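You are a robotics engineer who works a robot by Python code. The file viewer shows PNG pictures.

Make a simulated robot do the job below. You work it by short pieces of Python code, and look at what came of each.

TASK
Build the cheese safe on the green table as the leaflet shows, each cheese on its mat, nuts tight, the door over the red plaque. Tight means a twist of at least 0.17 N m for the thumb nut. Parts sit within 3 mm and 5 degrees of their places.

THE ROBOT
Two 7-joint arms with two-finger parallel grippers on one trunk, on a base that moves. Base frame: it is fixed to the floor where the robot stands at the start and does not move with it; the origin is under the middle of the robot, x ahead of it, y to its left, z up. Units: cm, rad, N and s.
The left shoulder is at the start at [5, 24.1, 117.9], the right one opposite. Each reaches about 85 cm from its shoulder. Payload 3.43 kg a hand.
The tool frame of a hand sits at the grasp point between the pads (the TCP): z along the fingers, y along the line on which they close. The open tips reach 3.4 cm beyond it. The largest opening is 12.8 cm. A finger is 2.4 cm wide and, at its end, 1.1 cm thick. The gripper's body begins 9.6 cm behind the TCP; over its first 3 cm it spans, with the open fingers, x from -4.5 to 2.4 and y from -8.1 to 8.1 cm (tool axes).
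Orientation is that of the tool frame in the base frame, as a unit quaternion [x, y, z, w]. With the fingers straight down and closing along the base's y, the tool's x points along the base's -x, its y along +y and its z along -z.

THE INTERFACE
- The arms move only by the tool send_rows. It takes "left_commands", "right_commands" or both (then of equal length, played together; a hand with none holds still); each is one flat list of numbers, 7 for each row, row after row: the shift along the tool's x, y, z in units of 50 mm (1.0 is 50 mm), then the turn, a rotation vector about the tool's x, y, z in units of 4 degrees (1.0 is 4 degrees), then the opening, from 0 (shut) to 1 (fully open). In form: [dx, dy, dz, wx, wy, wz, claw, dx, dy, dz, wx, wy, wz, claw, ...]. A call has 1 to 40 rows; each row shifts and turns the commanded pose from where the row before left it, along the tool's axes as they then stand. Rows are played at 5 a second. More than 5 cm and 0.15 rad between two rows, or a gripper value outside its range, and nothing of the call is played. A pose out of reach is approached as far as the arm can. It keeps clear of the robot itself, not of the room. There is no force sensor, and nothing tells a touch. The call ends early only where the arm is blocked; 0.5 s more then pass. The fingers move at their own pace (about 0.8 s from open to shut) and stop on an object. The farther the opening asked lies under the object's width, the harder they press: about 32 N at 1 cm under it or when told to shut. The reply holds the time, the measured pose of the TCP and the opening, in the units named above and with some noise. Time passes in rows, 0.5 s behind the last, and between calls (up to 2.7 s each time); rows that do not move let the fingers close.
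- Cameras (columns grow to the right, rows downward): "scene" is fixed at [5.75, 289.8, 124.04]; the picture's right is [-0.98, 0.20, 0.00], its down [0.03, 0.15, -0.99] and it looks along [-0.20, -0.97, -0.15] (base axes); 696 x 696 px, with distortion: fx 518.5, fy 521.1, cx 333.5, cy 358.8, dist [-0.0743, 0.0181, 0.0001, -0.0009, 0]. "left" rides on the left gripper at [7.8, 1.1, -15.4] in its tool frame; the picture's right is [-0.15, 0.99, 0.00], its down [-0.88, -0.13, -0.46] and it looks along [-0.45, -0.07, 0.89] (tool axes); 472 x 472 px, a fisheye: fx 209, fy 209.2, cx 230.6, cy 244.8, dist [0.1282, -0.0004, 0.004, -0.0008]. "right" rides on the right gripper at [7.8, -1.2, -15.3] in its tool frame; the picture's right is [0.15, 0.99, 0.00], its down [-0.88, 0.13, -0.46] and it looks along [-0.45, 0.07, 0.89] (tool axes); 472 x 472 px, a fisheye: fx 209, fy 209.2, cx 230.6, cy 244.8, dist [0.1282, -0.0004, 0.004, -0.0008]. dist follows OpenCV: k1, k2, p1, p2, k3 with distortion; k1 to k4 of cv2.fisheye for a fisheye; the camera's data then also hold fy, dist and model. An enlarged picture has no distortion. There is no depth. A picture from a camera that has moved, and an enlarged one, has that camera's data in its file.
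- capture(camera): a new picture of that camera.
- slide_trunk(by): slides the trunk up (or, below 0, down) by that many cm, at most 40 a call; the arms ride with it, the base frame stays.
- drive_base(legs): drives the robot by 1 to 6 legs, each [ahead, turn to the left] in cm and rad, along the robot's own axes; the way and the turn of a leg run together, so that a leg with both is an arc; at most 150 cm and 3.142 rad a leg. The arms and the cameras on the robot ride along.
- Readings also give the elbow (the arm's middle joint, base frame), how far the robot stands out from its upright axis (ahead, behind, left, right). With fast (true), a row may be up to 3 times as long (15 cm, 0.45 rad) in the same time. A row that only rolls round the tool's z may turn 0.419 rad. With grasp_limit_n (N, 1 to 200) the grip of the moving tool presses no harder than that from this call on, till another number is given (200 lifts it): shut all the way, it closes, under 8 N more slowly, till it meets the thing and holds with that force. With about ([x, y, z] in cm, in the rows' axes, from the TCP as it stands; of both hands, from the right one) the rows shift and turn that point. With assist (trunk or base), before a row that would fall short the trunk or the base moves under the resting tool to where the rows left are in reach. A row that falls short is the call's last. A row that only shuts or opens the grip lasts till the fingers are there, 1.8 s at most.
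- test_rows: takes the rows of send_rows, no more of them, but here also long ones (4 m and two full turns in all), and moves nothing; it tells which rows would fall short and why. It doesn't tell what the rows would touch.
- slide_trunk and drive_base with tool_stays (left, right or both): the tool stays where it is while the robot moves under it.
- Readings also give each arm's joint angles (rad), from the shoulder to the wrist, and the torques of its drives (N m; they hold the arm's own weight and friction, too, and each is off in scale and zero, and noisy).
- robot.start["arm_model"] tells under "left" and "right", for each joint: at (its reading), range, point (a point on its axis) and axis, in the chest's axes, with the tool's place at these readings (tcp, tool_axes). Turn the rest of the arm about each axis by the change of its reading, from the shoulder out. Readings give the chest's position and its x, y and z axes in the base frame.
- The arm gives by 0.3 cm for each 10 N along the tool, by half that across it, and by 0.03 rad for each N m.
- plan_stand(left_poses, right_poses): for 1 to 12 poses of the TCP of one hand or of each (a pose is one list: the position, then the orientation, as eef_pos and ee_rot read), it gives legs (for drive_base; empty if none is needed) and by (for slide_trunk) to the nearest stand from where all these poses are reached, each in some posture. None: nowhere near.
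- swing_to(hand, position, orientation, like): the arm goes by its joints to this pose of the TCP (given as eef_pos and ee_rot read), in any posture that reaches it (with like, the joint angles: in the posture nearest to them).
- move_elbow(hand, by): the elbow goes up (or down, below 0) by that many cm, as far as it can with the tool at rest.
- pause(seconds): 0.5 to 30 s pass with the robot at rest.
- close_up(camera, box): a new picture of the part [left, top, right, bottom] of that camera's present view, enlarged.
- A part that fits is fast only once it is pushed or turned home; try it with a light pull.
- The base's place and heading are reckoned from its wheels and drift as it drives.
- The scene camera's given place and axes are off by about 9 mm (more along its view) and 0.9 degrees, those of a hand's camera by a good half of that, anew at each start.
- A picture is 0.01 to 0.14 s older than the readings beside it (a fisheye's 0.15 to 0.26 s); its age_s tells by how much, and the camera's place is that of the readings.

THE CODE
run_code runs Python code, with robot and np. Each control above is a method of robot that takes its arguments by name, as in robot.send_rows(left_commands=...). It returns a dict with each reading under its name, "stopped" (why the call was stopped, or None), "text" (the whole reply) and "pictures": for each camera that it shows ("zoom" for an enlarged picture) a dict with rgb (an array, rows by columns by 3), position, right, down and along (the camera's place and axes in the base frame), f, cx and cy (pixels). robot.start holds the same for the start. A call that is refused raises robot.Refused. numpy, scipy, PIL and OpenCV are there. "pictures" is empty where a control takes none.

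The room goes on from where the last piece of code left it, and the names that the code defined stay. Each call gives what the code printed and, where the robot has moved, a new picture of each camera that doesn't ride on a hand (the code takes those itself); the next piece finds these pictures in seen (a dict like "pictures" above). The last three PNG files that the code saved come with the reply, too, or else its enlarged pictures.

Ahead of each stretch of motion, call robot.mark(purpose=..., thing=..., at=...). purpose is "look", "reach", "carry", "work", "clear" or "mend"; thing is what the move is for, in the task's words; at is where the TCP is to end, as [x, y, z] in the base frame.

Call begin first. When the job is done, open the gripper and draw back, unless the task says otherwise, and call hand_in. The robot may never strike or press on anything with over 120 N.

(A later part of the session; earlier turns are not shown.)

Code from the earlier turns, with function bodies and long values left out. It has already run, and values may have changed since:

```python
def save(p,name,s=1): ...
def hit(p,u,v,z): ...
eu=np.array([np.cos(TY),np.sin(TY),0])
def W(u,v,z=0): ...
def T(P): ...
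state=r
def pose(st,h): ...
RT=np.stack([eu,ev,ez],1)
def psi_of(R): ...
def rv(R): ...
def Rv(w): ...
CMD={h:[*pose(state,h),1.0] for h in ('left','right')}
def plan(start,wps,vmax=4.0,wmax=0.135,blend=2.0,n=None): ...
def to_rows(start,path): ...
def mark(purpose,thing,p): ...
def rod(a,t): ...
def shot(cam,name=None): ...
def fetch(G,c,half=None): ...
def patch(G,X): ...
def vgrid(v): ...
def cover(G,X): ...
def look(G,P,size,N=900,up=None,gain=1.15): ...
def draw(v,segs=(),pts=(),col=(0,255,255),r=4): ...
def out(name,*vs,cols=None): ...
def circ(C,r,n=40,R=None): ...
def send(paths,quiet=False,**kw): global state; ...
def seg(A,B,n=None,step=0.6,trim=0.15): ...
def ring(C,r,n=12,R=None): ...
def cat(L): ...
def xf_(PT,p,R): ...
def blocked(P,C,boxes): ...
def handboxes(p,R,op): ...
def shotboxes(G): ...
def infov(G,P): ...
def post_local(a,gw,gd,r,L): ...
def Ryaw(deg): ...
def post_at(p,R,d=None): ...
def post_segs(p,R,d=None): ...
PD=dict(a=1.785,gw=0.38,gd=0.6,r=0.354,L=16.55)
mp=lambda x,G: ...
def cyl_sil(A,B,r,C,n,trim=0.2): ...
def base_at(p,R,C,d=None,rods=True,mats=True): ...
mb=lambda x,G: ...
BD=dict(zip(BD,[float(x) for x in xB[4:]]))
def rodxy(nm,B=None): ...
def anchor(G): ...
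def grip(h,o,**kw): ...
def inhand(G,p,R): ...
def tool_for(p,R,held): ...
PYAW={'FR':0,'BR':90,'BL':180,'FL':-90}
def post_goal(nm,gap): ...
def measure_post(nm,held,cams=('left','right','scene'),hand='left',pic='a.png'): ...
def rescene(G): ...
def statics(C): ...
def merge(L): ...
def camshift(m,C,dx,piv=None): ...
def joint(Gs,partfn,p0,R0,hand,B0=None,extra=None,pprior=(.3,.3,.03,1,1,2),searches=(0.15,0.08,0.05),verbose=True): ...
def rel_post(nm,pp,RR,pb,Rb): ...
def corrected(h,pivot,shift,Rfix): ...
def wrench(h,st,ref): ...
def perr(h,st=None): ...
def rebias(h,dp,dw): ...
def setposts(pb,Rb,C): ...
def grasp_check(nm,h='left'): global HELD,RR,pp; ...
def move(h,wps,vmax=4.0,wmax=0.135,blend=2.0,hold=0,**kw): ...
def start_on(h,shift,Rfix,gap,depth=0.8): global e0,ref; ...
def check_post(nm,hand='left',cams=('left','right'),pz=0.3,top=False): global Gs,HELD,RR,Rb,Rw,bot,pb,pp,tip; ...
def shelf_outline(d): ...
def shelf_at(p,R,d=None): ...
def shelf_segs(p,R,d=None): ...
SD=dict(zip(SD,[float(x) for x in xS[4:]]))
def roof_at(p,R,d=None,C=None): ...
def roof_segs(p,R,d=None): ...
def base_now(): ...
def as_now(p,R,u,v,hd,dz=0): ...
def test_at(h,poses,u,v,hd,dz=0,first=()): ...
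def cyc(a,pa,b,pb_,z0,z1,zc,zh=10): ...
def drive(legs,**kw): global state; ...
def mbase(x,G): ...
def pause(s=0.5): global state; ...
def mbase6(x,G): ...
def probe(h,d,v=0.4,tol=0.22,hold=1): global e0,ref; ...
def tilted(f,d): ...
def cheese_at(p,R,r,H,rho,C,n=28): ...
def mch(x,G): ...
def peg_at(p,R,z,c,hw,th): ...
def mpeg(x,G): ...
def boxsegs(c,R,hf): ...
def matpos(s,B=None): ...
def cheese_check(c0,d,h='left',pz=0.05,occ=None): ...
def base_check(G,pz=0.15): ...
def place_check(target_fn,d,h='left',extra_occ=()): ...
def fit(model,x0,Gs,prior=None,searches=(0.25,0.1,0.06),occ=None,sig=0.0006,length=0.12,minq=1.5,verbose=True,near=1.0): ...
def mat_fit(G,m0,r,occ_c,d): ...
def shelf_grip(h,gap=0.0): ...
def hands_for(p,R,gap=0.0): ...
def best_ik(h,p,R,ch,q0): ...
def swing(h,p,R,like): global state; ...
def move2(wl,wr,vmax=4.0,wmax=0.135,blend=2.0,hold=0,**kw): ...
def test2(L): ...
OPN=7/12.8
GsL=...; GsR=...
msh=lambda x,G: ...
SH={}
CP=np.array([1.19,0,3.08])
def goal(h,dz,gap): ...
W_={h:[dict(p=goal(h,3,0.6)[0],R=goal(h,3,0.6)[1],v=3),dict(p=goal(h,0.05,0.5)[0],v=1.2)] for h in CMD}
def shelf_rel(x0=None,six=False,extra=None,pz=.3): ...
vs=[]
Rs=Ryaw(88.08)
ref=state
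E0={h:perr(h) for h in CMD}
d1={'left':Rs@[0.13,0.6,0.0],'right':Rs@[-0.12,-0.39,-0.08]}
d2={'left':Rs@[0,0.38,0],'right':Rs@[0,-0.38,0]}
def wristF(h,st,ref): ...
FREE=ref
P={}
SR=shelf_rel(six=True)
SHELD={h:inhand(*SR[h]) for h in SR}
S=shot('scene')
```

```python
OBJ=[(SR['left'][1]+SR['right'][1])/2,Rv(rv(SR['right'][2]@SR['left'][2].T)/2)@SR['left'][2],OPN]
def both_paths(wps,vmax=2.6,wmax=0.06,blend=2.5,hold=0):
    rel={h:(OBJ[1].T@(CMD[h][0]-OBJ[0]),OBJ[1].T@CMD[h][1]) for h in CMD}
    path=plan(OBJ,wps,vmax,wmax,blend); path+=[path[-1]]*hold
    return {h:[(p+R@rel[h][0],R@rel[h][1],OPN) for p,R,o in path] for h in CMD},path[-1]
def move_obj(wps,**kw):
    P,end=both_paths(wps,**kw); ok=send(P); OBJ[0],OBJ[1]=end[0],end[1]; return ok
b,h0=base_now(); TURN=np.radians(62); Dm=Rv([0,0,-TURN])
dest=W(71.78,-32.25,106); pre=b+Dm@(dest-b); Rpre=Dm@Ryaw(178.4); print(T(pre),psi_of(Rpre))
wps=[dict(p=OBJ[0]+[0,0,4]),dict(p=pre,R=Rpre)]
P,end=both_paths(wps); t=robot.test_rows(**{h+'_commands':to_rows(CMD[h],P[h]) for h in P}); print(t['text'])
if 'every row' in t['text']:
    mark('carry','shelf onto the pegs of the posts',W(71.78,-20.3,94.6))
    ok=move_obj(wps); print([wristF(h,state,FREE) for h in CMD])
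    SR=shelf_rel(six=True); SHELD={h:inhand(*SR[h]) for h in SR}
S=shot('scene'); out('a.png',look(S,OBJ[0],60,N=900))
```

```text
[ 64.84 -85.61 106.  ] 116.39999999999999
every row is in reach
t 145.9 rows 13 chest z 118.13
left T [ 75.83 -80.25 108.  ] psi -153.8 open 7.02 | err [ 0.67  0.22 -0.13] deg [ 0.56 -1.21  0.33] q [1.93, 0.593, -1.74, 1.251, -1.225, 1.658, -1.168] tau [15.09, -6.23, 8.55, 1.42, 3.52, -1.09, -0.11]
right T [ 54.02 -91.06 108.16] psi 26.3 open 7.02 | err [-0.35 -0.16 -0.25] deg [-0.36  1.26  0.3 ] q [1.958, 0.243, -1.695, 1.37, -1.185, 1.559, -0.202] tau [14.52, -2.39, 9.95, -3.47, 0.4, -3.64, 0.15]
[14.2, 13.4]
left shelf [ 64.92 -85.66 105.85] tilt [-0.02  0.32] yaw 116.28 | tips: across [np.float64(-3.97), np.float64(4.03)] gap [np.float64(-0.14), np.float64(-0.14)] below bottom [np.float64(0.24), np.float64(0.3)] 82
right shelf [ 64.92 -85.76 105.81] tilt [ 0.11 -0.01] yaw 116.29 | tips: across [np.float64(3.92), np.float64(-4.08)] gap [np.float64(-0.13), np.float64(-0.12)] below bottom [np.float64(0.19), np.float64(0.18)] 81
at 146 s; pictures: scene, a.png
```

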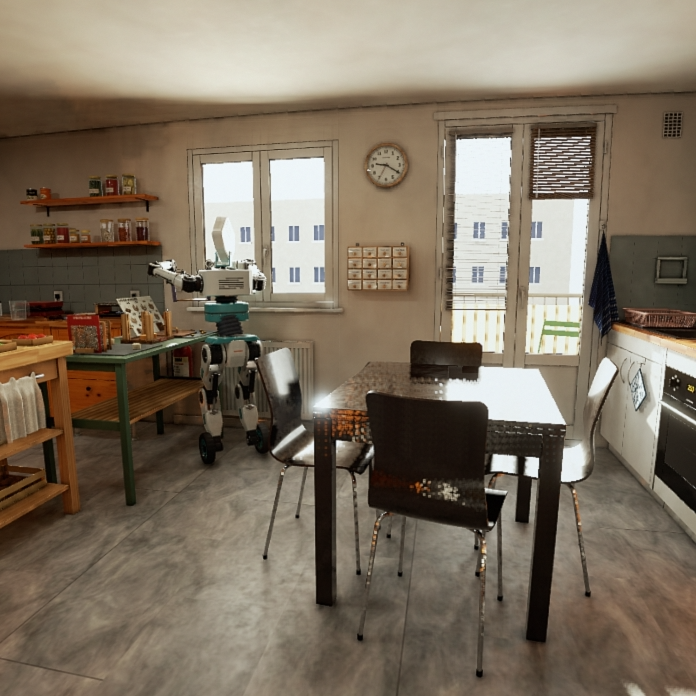

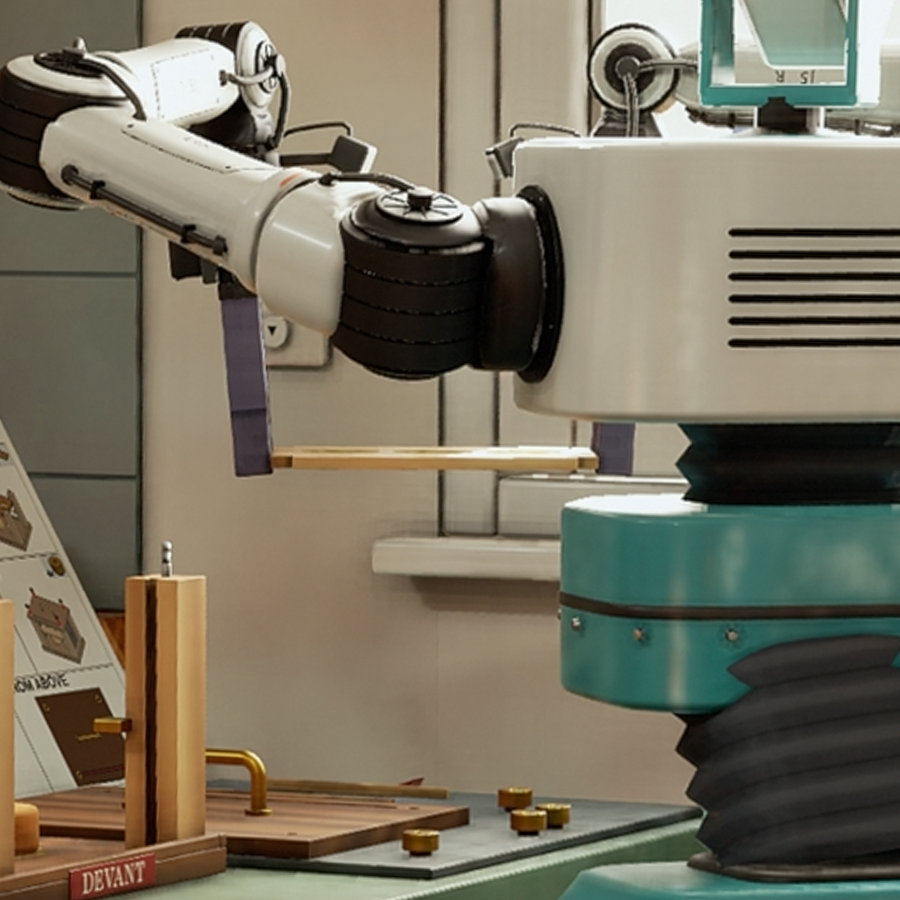

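```python
keep={h:list(CMD[h]) for h in CMD}; m0=[pose(state,h) for h in CMD]
ok=drive([[0,TURN]]); m1=[pose(state,h) for h in CMD]
ang=np.mean([rv(b[1]@a[1].T)[2] for a,b in zip(m0,m1)]); Dm=Rv([0,0,ang]); c0=(m0[0][0]+m0[1][0])/2; c1=(m1[0][0]+m1[1][0])/2
for h in CMD: CMD[h]=[c1+Dm@(keep[h][0]-c0),Dm@keep[h][1],OPN]
OBJ[0]=c1+Dm@(OBJ[0]-c0); OBJ[1]=Dm@OBJ[1]
print([wristF(h,state,FREE) for h in CMD])
SR=shelf_rel(six=True); SHELD={h:inhand(*SR[h]) for h in SR}
save(SR['left'][0]['full'],'l.png',2); save(SR['right'][0]['full'],'r.png',2)
```

```text
base [ 23.48 -52.8 ] heading 14.2 None {} t 159.3
left T [ 71.46 -18.5  108.06] psi -90.1 open 7.02 | err [ 0.31  0.34 -0.04] deg [ 0.63 -0.08  0.28] q [1.93, 0.595, -1.74, 1.253, -1.223, 1.658, -1.166] tau [14.95, -6.2, 8.56, 1.35, 3.44, -1.11, -0.09]
right T [ 71.49 -42.97 108.28] psi 89.7 open 7.02 | err [ 0.31 -0.27 -0.06] deg [-0.69  0.14  0.18] q [1.958, 0.241, -1.695, 1.368, -1.183, 1.562, -0.204] tau [14.23, -2.67, 9.84, -3.35, 0.39, -3.71, 0.26]
[13.9, 13.7]
left shelf [ 71.55 -30.67 105.86] tilt [-0.26  0.3 ] yaw 179.88 | tips: across [np.float64(-3.97), np.float64(4.03)] gap [np.float64(-0.14), np.float64(-0.14)] below bottom [np.float64(0.2), np.float64(0.29)] 82
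right shelf [ 71.44 -30.88 105.82] tilt [-0.11  0.31] yaw 179.87 | tips: across [np.float64(3.92), np.float64(-4.08)] gap [np.float64(-0.13), np.float64(-0.12)] below bottom [np.float64(0.2), np.float64(0.17)] 81
at 159 s; pictures: scene, l.png, r.png
```

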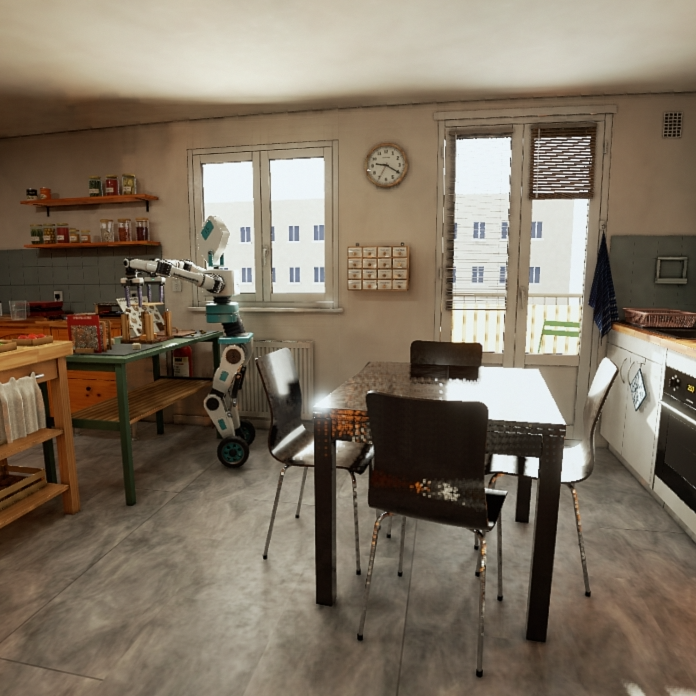

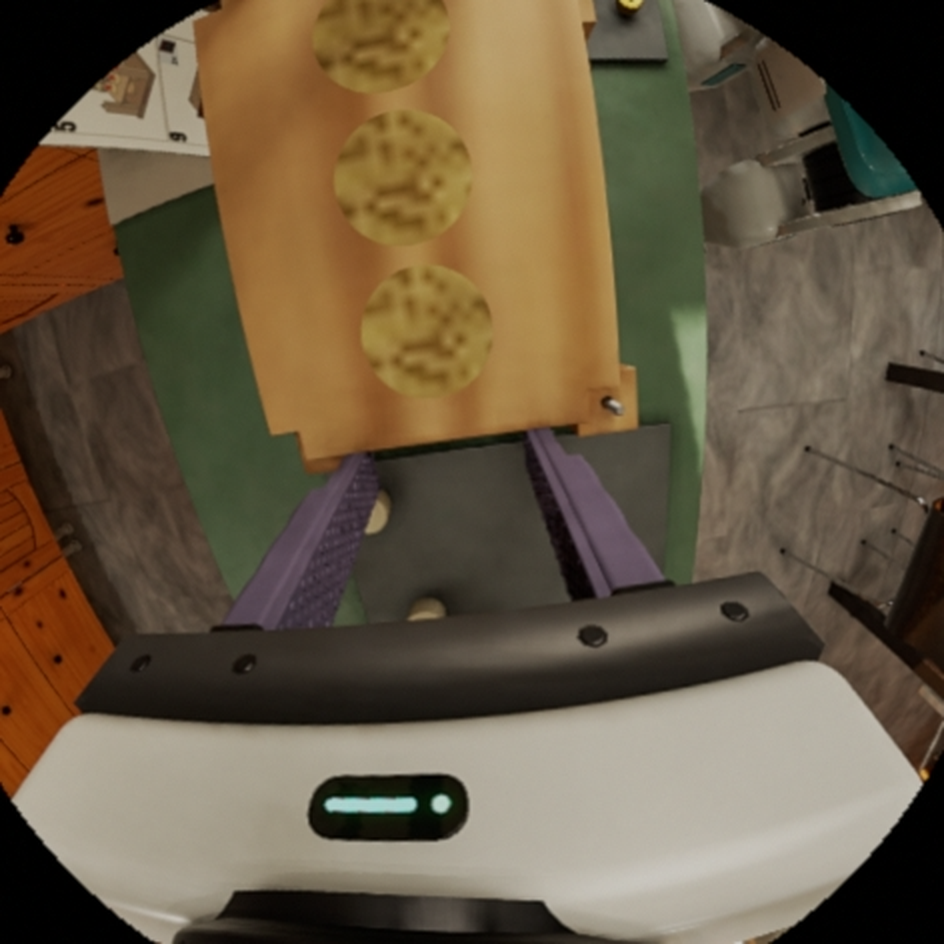

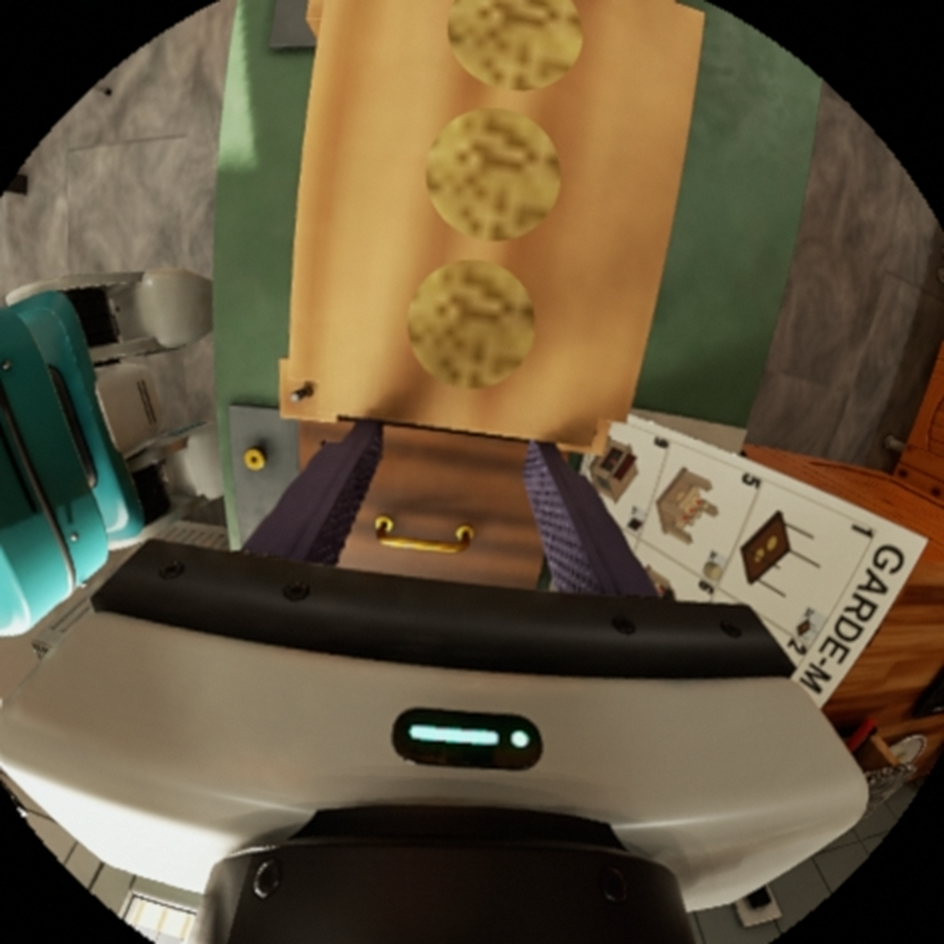

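```python
GL_,GR_=SR['left'][0],SR['right'][0]
vl_=look(GL_,hit(GL_['full'],308.5,204,102.1),9,N=700); vr_=look(GR_,hit(GR_['full'],148,198.5,102.1),9,N=700)
tFL=hit(GL_['full'],308.7,204.2,102.13); tFR=hit(GR_['full'],147.7,198.7,102.13); print(T(tFL),T(tFR),np.linalg.norm(tFL-tFR))
d=T(tFL-tFR); yaw=np.degrees(np.arctan2(-d[0],d[1])); c=(tFL+tFR)/2+Ryaw(yaw)@[BD['hu'],0,-18.6]; B0=np.r_[T(c),yaw]; print(B0)
def tops(pb,Rb,C):
    L=setposts(pb,Rb,C); E=[]
    for su in (-1,1):
        for sv in (-1,1):
            f=pb+Rb@[su*BD['hu'],sv*BD['hv'],0]; E.append(cyl_sil(f+Rb@[0,0,16.7],f+Rb@[0,0,18.4],0.3,C,4,trim=0.1)); E.append(ring(f+Rb@[0,0,18.6],0.2,6))
    return merge(L+[(*cat(E),[])])
for h in SR:
    G,p,R=SR[h]; xb=fit(lambda x,G: tops(W(*x[:3]),Ryaw(x[3]),G['full']['position']),B0,[G],prior=[.5,.5,.1,.5],searches=(0.25,0.12,0.06),occ=shelf_at(p,R)[2])
    v=vl_ if h=='left' else vr_; draw(v,shelf_segs(p,R)); m=tops(W(*xb[:3]),Ryaw(xb[3]),G['full']['position']); draw(v,pts=m[0][m[0][:,2]>99.9],r=1,col=(255,0,0))
out('a.png',vl_,vr_)
```

```text
[ 62.6  -19.43 102.13] [ 62.54 -41.99 102.13] 22.56174723306406
[ 70.9  -30.73  83.53  -0.16]
fit [70.903, -30.538, 83.44, 0.477] 
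 sd [0.009, 0.009, 0.011, 0.045] [(55, 38, 1.27)]
fit [70.732, -30.653, 83.474, 0.426] 
 sd [0.008, 0.006, 0.012, 0.028] [(54, 34, 1.33)]
at 159 s; pictures: a.png
```

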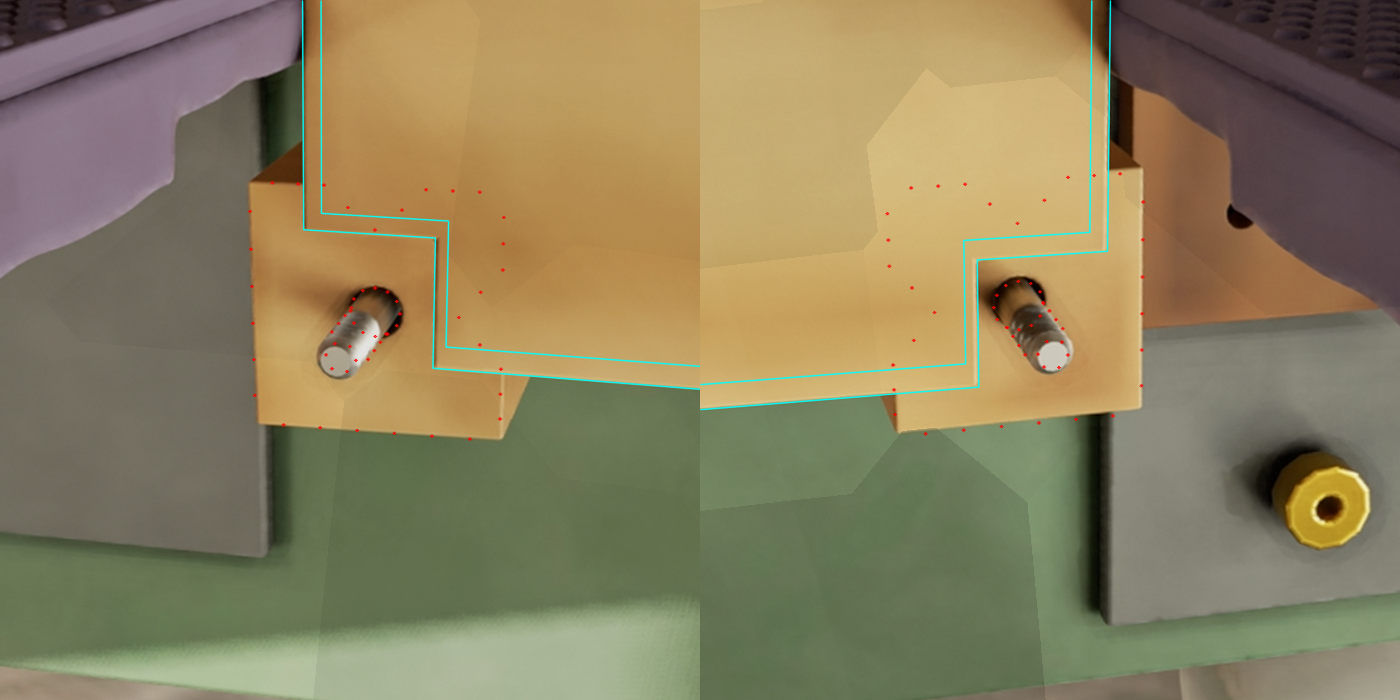

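```python
BASE=np.array([70.82,-30.65,83.5,0.15])
def obj_fix(dp,dw,**kw):
    return move_obj([dict(p=OBJ[0]+RT@np.array(dp,float),R=Rv(RT@np.radians(dw))@OBJ[1],**kw)],hold=2,blend=1.0)
OBJ[0]=(SR['left'][1]+SR['right'][1])/2; OBJ[1]=Rv(rv(SR['right'][2]@SR['left'][2].T)/2)@SR['left'][2]
ok=obj_fix([-.68,.1,-4.5],[.18,-.3,.25],v=1.5)
def notch_check():
    global SR,SHELD
    SR=shelf_rel(six=True,extra=merge(setposts(W(*BASE[:3]),Ryaw(BASE[3]),None))[2]); SHELD={h:inhand(*SR[h]) for h in SR}; vs=[]; res={}
    for h,names in (('left',('FL','BL')),('right',('FR','BR'))):
        G,p,R=SR[h]
        for n in names:
            p0=rodxy(n)+[0,0,PD['L']]
            def m(x,G):
                P,Tn,bx=post_at(p0+RT@x[:3],Ryaw(BASE[3]+PYAW[n]+x[3])); k=post_local(**PD)[0][:,2]>-0.01; return P[k],Tn[k],bx
            x=fit(m,np.zeros(4),[G],prior=[.3,.3,.03,1],searches=(0.25,0.1,0.05),occ=shelf_at(p,R)[2],verbose=False,minq=1.0)
            pp=p0+RT@x[:3]; Rp=Ryaw(BASE[3]+PYAW[n]+x[3]); l=R.T@(pp-p)
            gu=abs(l[0])-1.8-SD['nw']; gv=abs(l[1])-1.8-SD['nl']; res[n]=(gu,gv,l[2])
            print(n,'gap u %.2f v %.2f'%(gu,gv),'bottom above top %.2f'%(-l[2]-SD['th']),'post yaw %.1f'%x[3],'n',len(fit.O[0][1]),T(pp))
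            v=look(G,pp-Rp@[-1,-1,0],7,N=450,up=eu); draw(v,shelf_segs(p,R)); draw(v,post_segs(pp,Rp)[:1],col=(255,0,0)); vs.append(v)
    out('a.png',vs[1],vs[3],vs[0],vs[2],cols=2); return res
g=notch_check(); print([wristF(h,state,FREE) for h in CMD])
```

```text
t 160.8 rows 7 chest z 118.29
left T [ 70.77 -18.57 103.61] psi -90.0 open 7.02 | err [ 0.13  0.6  -0.15] deg [1.28 0.02 0.27] q [1.866, 0.646, -1.758, 1.354, -1.269, 1.573, -1.126] tau [14.54, -6.44, 8.78, 1.88, 3.56, -1.39, -0.05]
right T [ 70.98 -42.86 103.67] psi 90.0 open 7.02 | err [ 0.15 -0.44 -0.29] deg [-1.37  0.44  0.22] q [1.895, 0.262, -1.73, 1.452, -1.243, 1.475, -0.161] tau [14.52, -2.93, 10.88, -2.85, 0.4, -3.94, 0.16]
left shelf [ 70.84 -30.68 101.36] tilt [0.06 0.16] yaw -179.92 | tips: across [np.float64(-3.97), np.float64(4.03)] gap [np.float64(-0.14), np.float64(-0.14)] below bottom [np.float64(0.21), np.float64(0.3)] 82
right shelf [ 70.88 -30.83 101.39] tilt [0.2  0.17] yaw -179.95 | tips: across [np.float64(3.92), np.float64(-4.08)] gap [np.float64(-0.13), np.float64(-0.12)] below bottom [np.float64(0.2), np.float64(0.17)] 81
FL gap u 0.00 v -0.12 bottom above top 0.60 post yaw 0.7 n 33 [ 62.62 -19.59 100.05]
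BL gap u 0.13 v -0.12 bottom above top 0.54 post yaw -0.3 n 29 [ 79.16 -19.56 100.07]
FR gap u -0.03 v 0.00 bottom above top 0.59 post yaw 0.1 n 29 [ 62.72 -42.06 100.03]
BR gap u 0.22 v 0.03 bottom above top 0.54 post yaw -0.5 n 28 [ 79.32 -42.07 100.04]
[14.7, 14.6]
at 161 s; pictures: scene, a.png
```

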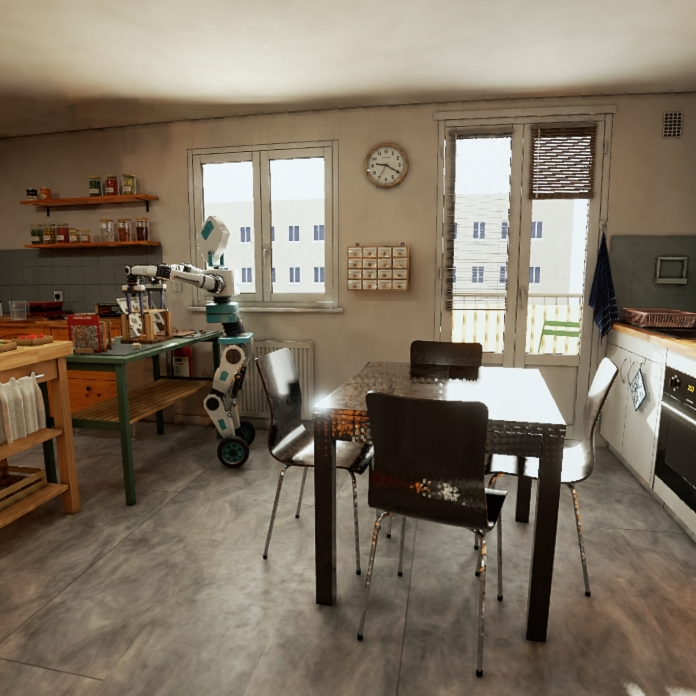

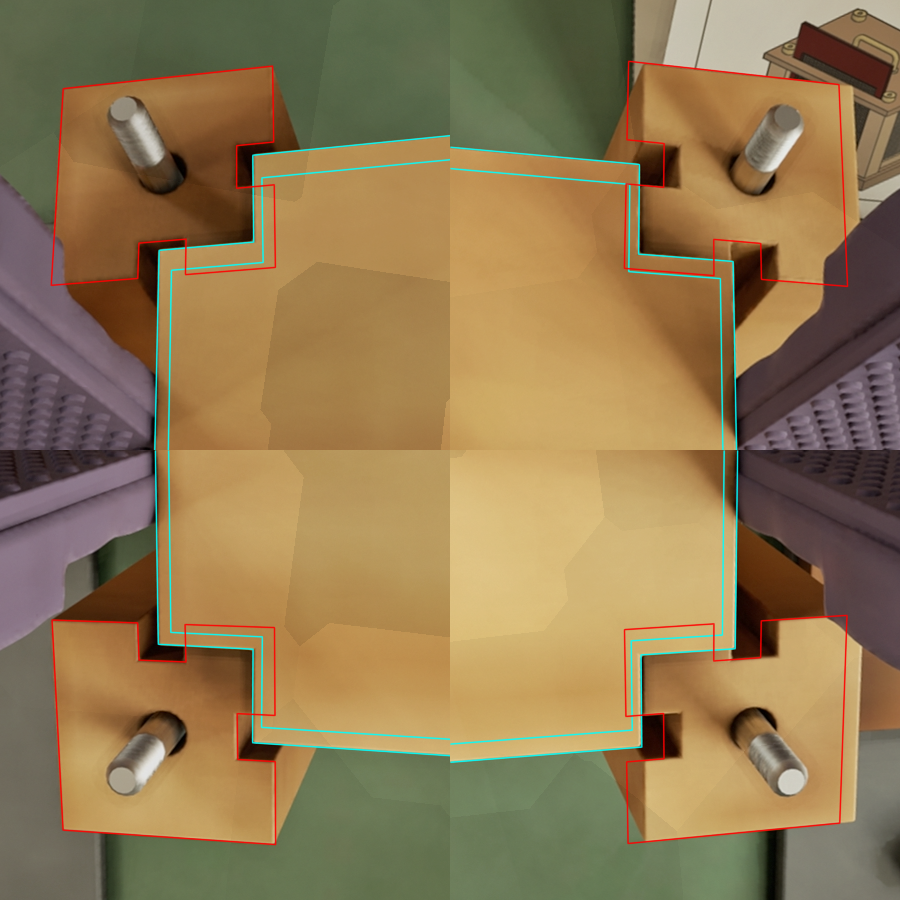

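```python
BASE=np.array([70.93,-30.97,83.5,0.1]); g=notch_check()
```

```text
left shelf [ 70.85 -30.69 101.36] tilt [0.06 0.17] yaw -179.93 | tips: across [np.float64(-3.97), np.float64(4.03)] gap [np.float64(-0.14), np.float64(-0.14)] below bottom [np.float64(0.21), np.float64(0.3)] 82
right shelf [ 70.88 -30.83 101.39] tilt [0.2  0.17] yaw -179.95 | tips: across [np.float64(3.92), np.float64(-4.08)] gap [np.float64(-0.13), np.float64(-0.12)] below bottom [np.float64(0.2), np.float64(0.17)] 81
FL gap u 0.00 v -0.13 bottom above top 0.59 post yaw 0.7 n 33 [ 62.62 -19.59 100.06]
BL gap u 0.14 v -0.11 bottom above top 0.55 post yaw -0.2 n 28 [ 79.17 -19.56 100.05]
FR gap u -0.04 v 0.28 bottom above top 0.58 post yaw 0.4 n 32 [ 62.73 -42.34 100.04]
BR gap u 0.20 v 0.27 bottom above top 0.52 post yaw -0.7 n 33 [ 79.29 -42.31 100.06]
at 161 s; pictures: a.png
```

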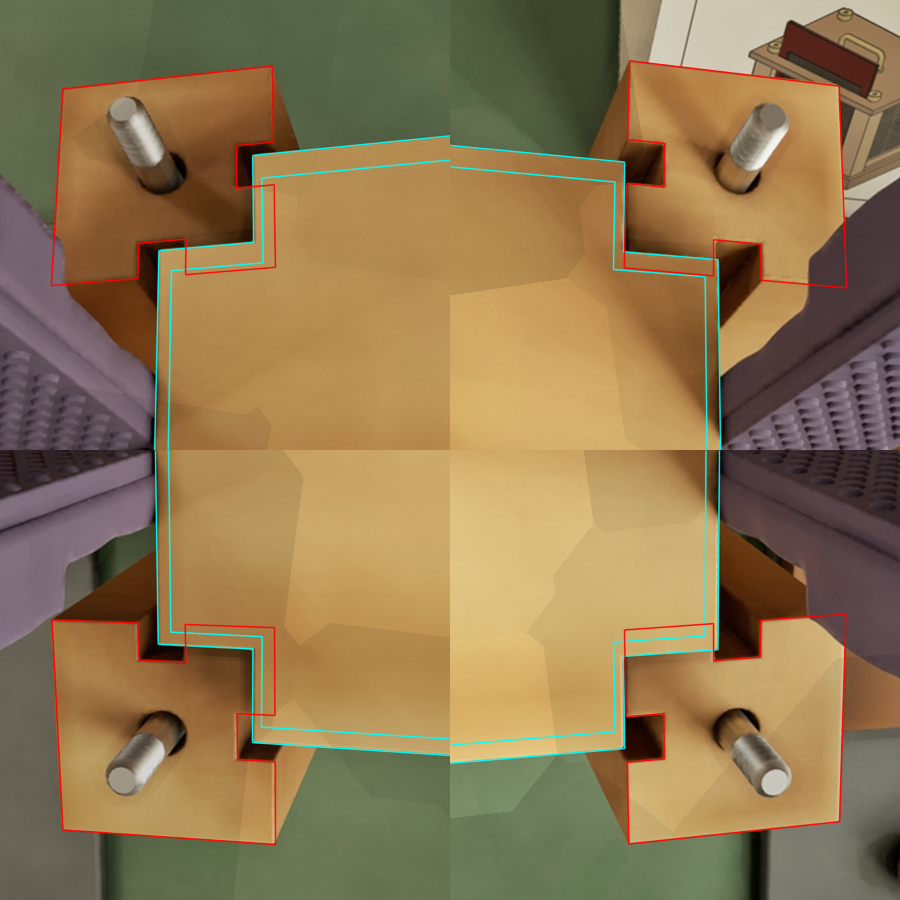

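```python
BASE=np.array([70.95,-30.95,83.5,0.2])
ok=obj_fix([.095,-.2,-0.36],[-.1,-.15,.08],n=1)
g=notch_check()
```

```text
t 161.7 rows 4 chest z 118.29
left T [ 70.72 -18.69 103.25] psi -89.9 open 7.02 | err [-0.    0.67 -0.13] deg [1.37 0.17 0.35] q [1.859, 0.644, -1.759, 1.358, -1.274, 1.564, -1.121] tau [14.41, -6.25, 8.62, 2.36, 3.62, -1.44, -0.09]
right T [ 71.02 -43.02 103.33] psi 90.2 open 7.02 | err [ 0.09 -0.4  -0.29] deg [-1.43  0.55  0.29] q [1.888, 0.267, -1.733, 1.457, -1.248, 1.47, -0.164] tau [14.17, -2.85, 10.74, -2.9, 0.33, -4.04, 0.15]
left shelf [ 70.86 -30.87 100.95] tilt [-0.19  0.12] yaw -179.86 | tips: across [np.float64(-3.97), np.float64(4.03)] gap [np.float64(-0.14), np.float64(-0.14)] below bottom [np.float64(0.21), np.float64(0.29)] 82
right shelf [ 70.96 -31.01 101.  ] tilt [0.08 0.1 ] yaw -179.81 | tips: across [np.float64(3.92), np.float64(-4.08)] gap [np.float64(-0.13), np.float64(-0.12)] below bottom [np.float64(0.2), np.float64(0.17)] 81
FL gap u 0.06 v 0.05 bottom above top 0.15 post yaw 0.6 n 34 [ 62.57 -19.62 100.04]
BL gap u 0.05 v 0.04 bottom above top 0.11 post yaw -0.2 n 29 [ 79.08 -19.58 100.05]
FR gap u 0.04 v 0.09 bottom above top 0.22 post yaw 0.3 n 32 [ 62.76 -42.35 100.03]
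BR gap u 0.10 v 0.10 bottom above top 0.17 post yaw -0.2 n 30 [ 79.3  -42.3  100.05]
at 162 s; pictures: scene, a.png
```

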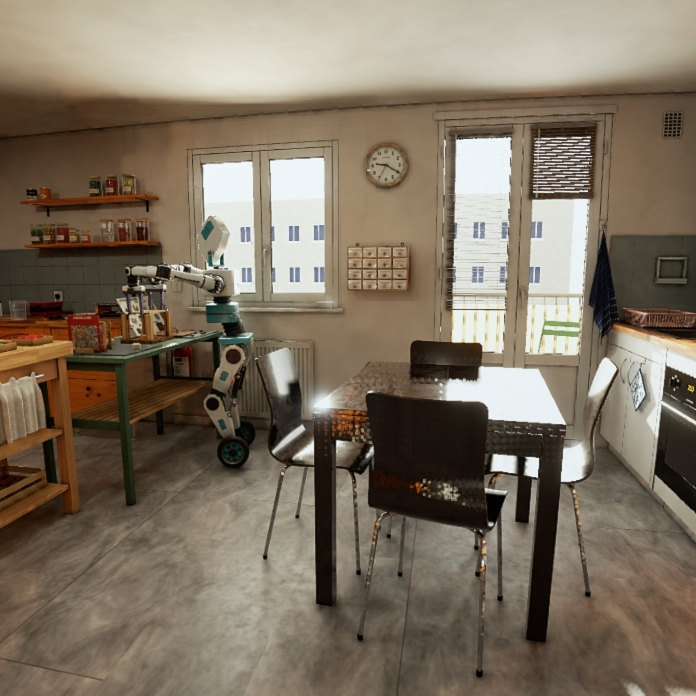

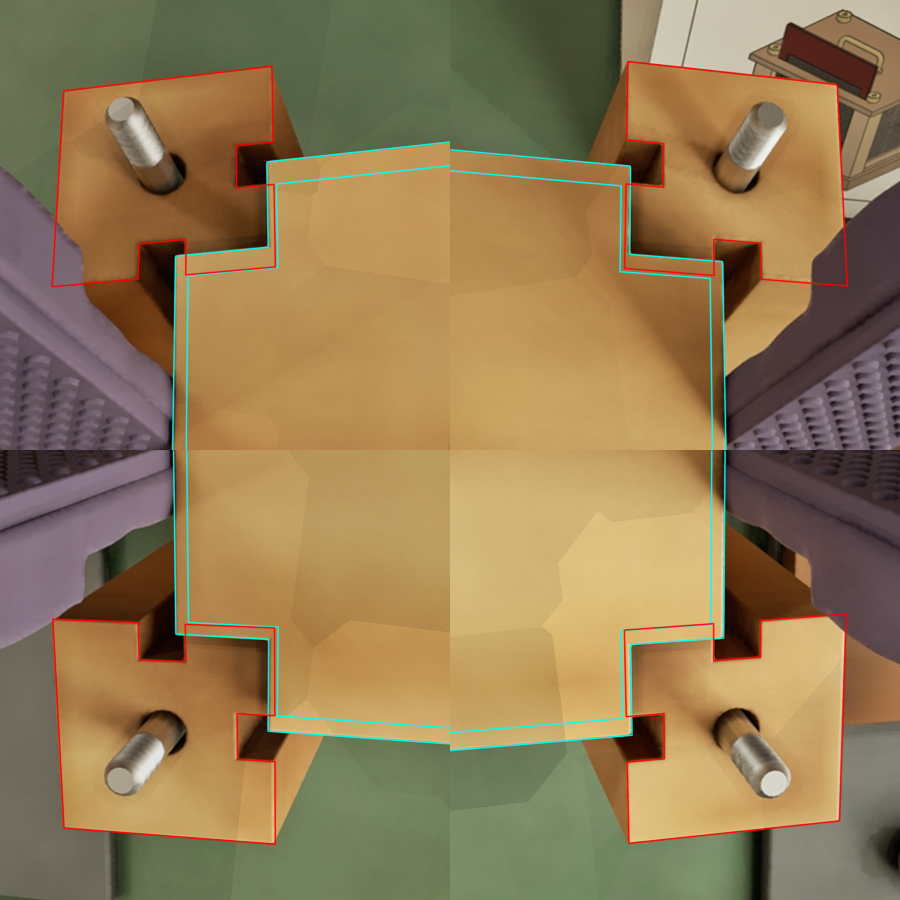

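```python
ref=state
ok=obj_fix([.01,-.025,-0.55],[0,0,0],n=2)
g=notch_check(); print([wrench(h,state,ref)[0] for h in CMD])
```

```text
t 163.0 rows 5 chest z 118.29
left T [ 70.95 -18.7  102.8 ] psi -89.7 open 7.02 | err [ 0.22  0.69 -0.03] deg [1.37 0.18 0.51] q [1.85, 0.646, -1.761, 1.365, -1.279, 1.555, -1.117] tau [14.32, -6.71, 8.65, 1.88, 3.47, -1.28, -0.14]
right T [ 71.05 -43.05 102.78] psi 90.1 open 7.02 | err [ 0.1  -0.41 -0.29] deg [-1.36  0.64  0.3 ] q [1.88, 0.269, -1.738, 1.463, -1.255, 1.461, -0.162] tau [14.48, -2.52, 10.76, -2.54, 0.23, -3.89, 0.24]
left shelf [ 71.03 -30.88 100.51] tilt [-0.    0.08] yaw -179.78 | tips: across [np.float64(-3.97), np.float64(4.03)] gap [np.float64(-0.14), np.float64(-0.14)] below bottom [np.float64(0.21), np.float64(0.3)] 82
right shelf [ 70.9  -31.02 100.43] tilt [0.11 0.16] yaw -179.75 | tips: across [np.float64(3.92), np.float64(-4.08)] gap [np.float64(-0.13), np.float64(-0.12)] below bottom [np.float64(0.2), np.float64(0.17)] 81
FL gap u 0.04 v 0.12 bottom above top -0.31 post yaw 0.5 n 38 [ 62.74 -19.56 100.08]
BL gap u 0.14 v 0.07 bottom above top -0.34 post yaw -0.0 n 33 [ 79.32 -19.56 100.09]
FR gap u 0.06 v 0.02 bottom above top -0.34 post yaw 0.1 n 33 [ 62.69 -42.3  100.03]
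BR gap u 0.10 v 0.07 bottom above top -0.40 post yaw -0.7 n 36 [ 79.26 -42.28 100.04]
[array([-4.25, -0.26, -0.67]), array([ 2.04,  2.38, -0.2 ])]
at 163 s; pictures: scene, a.png
```

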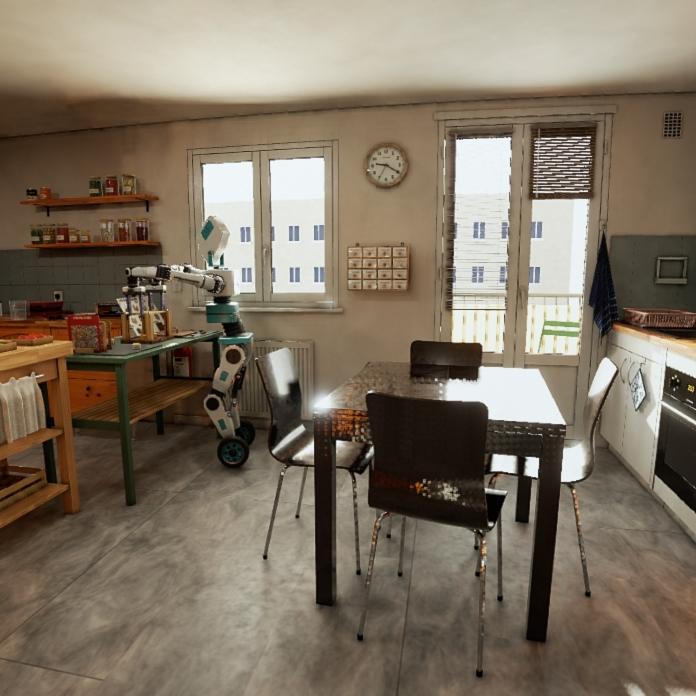

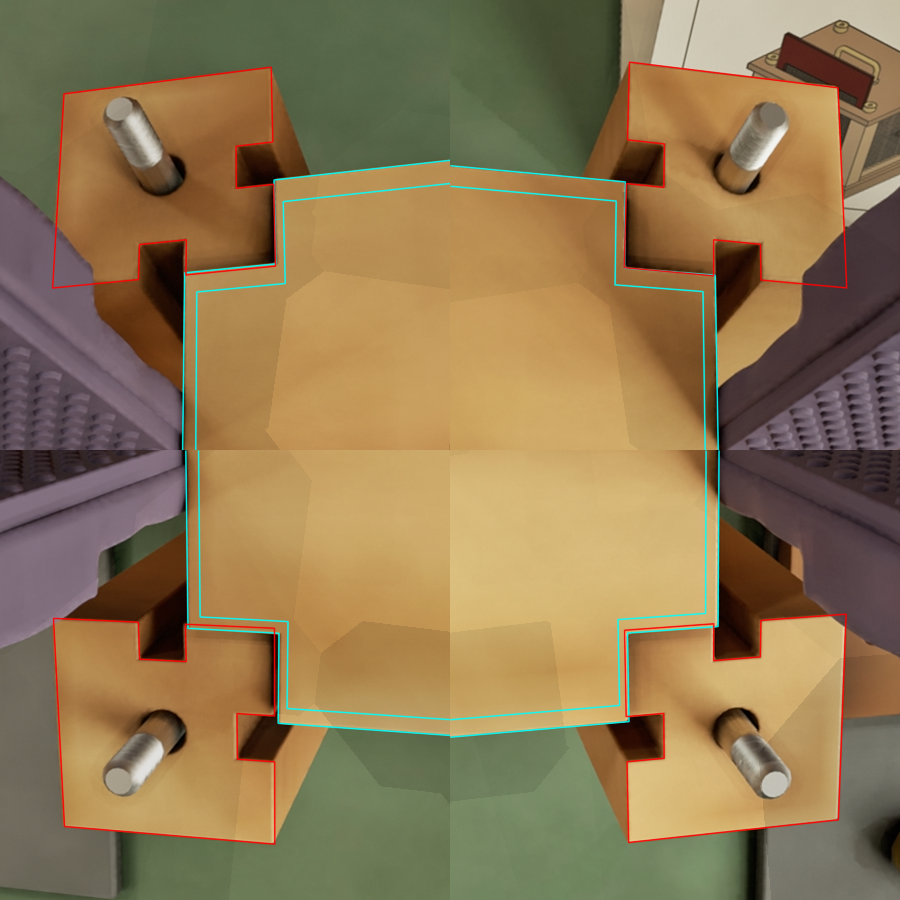

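```python
ref=state
ok=obj_fix([.02,.02,-7.7],[0,0,0],v=1.2)
SR=shelf_rel(six=True,extra=merge(setposts(W(*BASE[:3]),Ryaw(BASE[3]),None))[2]); SHELD={h:inhand(*SR[h]) for h in SR}; print([wrench(h,state,ref)[0] for h in CMD])
S=shot('scene'); out('a.png',look(S,W(71,-31,92),34,N=1100))
```

```text
t 165.1 rows 10 chest z 118.29
left T [ 70.74 -18.71  95.15] psi -89.9 open 7.02 | err [-0.01  0.65  0.02] deg [1.28 0.24 0.35] q [1.721, 0.661, -1.796, 1.398, -1.36, 1.417, -1.112] tau [14.23, -5.41, 8.48, 2.97, 3.23, -1.32, -0.16]
right T [ 70.98 -43.01  94.97] psi 90.1 open 7.02 | err [ 0.01 -0.38 -0.4 ] deg [-1.36  0.64  0.3 ] q [1.758, 0.265, -1.812, 1.497, -1.367, 1.333, -0.131] tau [14.87, -3.11, 11.36, -1.81, 0.18, -3.67, 0.2]
left shelf [ 70.87 -30.91  92.72] tilt [0.43 0.16] yaw -179.85 | tips: across [np.float64(-3.97), np.float64(4.03)] gap [np.float64(-0.15), np.float64(-0.15)] below bottom [np.float64(0.21), np.float64(0.3)] 82
right shelf [ 70.9  -30.95  92.77] tilt [0.58 0.14] yaw -179.79 | tips: across [np.float64(3.92), np.float64(-4.08)] gap [np.float64(-0.13), np.float64(-0.12)] below bottom [np.float64(0.19), np.float64(0.17)] 80
[array([ 9.92, -0.39,  0.54]), array([ 2.54,  0.48, -1.42])]
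at 165 s; pictures: scene, a.png
```

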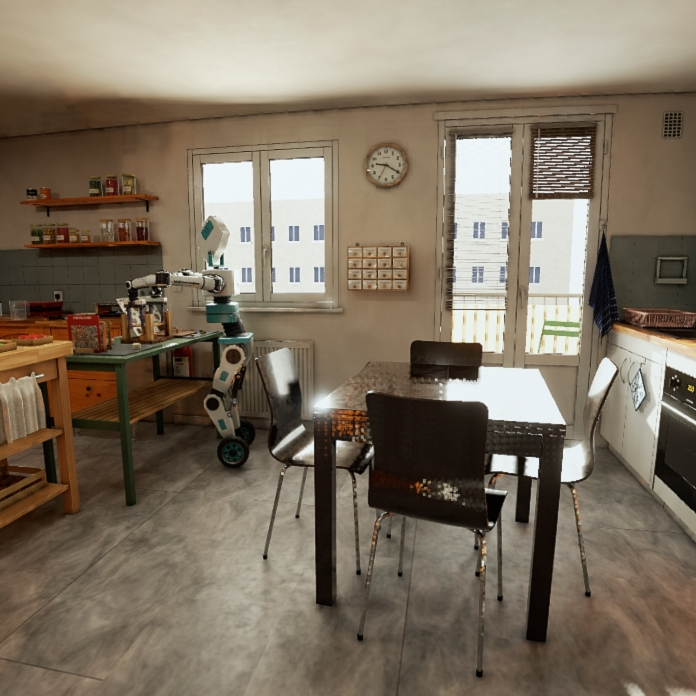

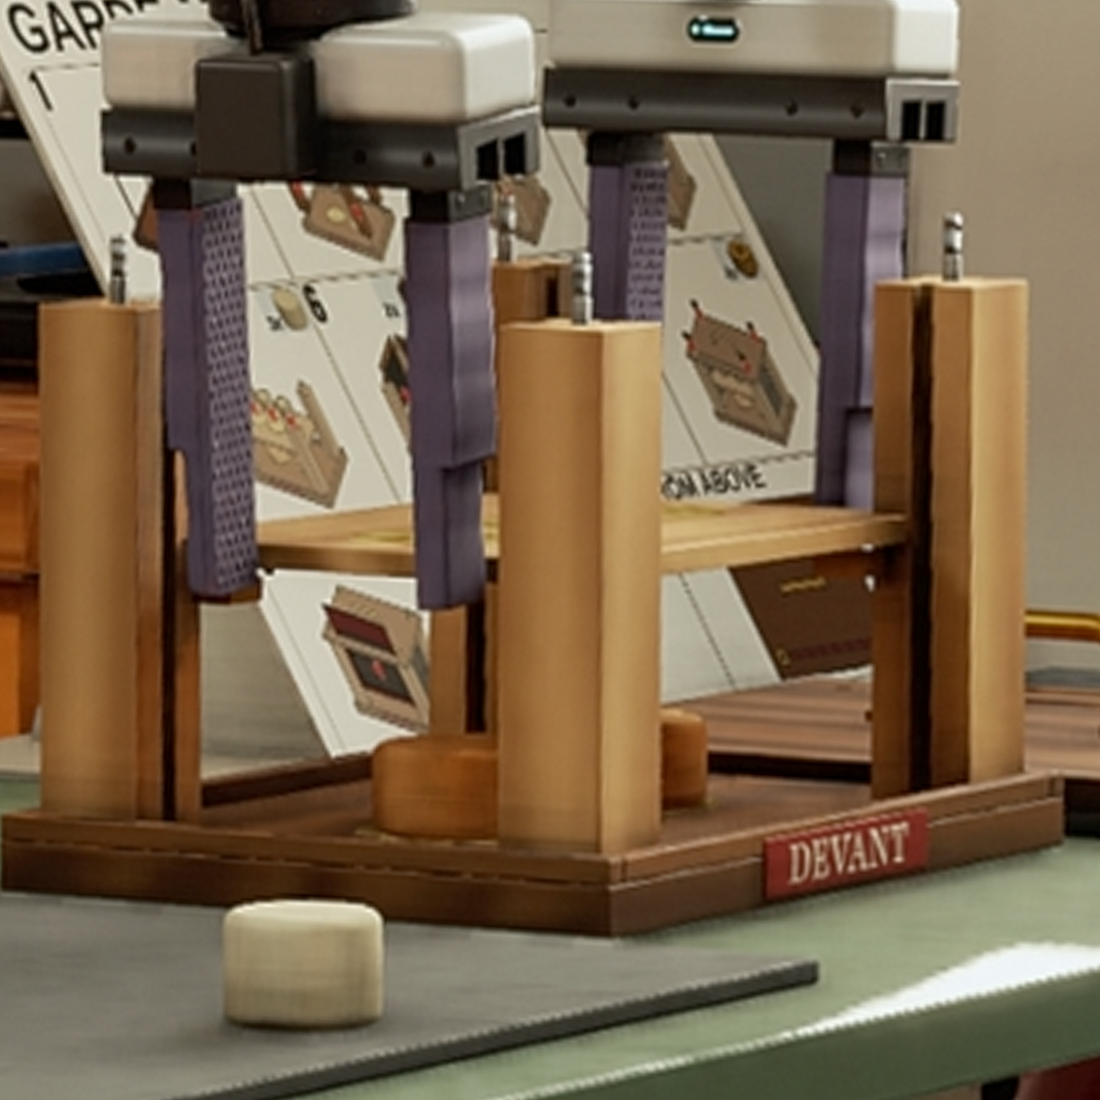

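```python
ref=state
ok=obj_fix([0,0,-0.75],[-.4,-.1,0],n=2)
SR=shelf_rel(six=True,extra=merge(setposts(W(*BASE[:3]),Ryaw(BASE[3]),None))[2]); SHELD={h:inhand(*SR[h]) for h in SR}; print([wrench(h,state,ref)[0] for h in CMD])
S=shot('scene'); out('a.png',look(S,W(71,-31,92),30,N=1000))
```

```text
t 166.2 rows 5 chest z 118.24
left T [ 70.83 -18.67  94.5 ] psi -89.8 open 7.02 | err [0.08 0.67 0.2 ] deg [1.23 0.09 0.42] q [1.707, 0.665, -1.796, 1.401, -1.365, 1.4, -1.114] tau [12.89, -6.13, 7.69, 3.13, 3.1, -1.79, -0.08]
right T [ 71.02 -43.13  94.7 ] psi 90.0 open 7.02 | err [ 0.05 -0.52 -0.  ] deg [-1.09  0.56  0.13] q [1.751, 0.264, -1.817, 1.497, -1.375, 1.328, -0.131] tau [13.55, -3.3, 9.9, -1.06, 0.31, -3.49, 0.11]
left shelf [ 70.92 -30.83  92.31] tilt [-0.18  0.25] yaw -179.87 | tips: across [np.float64(-3.97), np.float64(4.03)] gap [np.float64(-0.16), np.float64(-0.16)] below bottom [np.float64(0.21), np.float64(0.35)] 78
right shelf [ 70.93 -31.05  92.37] tilt [0.03 0.27] yaw -179.83 | tips: across [np.float64(3.92), np.float64(-4.08)] gap [np.float64(-0.13), np.float64(-0.12)] below bottom [np.float64(0.23), np.float64(0.17)] 81
[array([-1.49,  1.44,  3.75]), array([1.79, 1.71, 3.15])]
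at 166 s; pictures: scene, a.png
```

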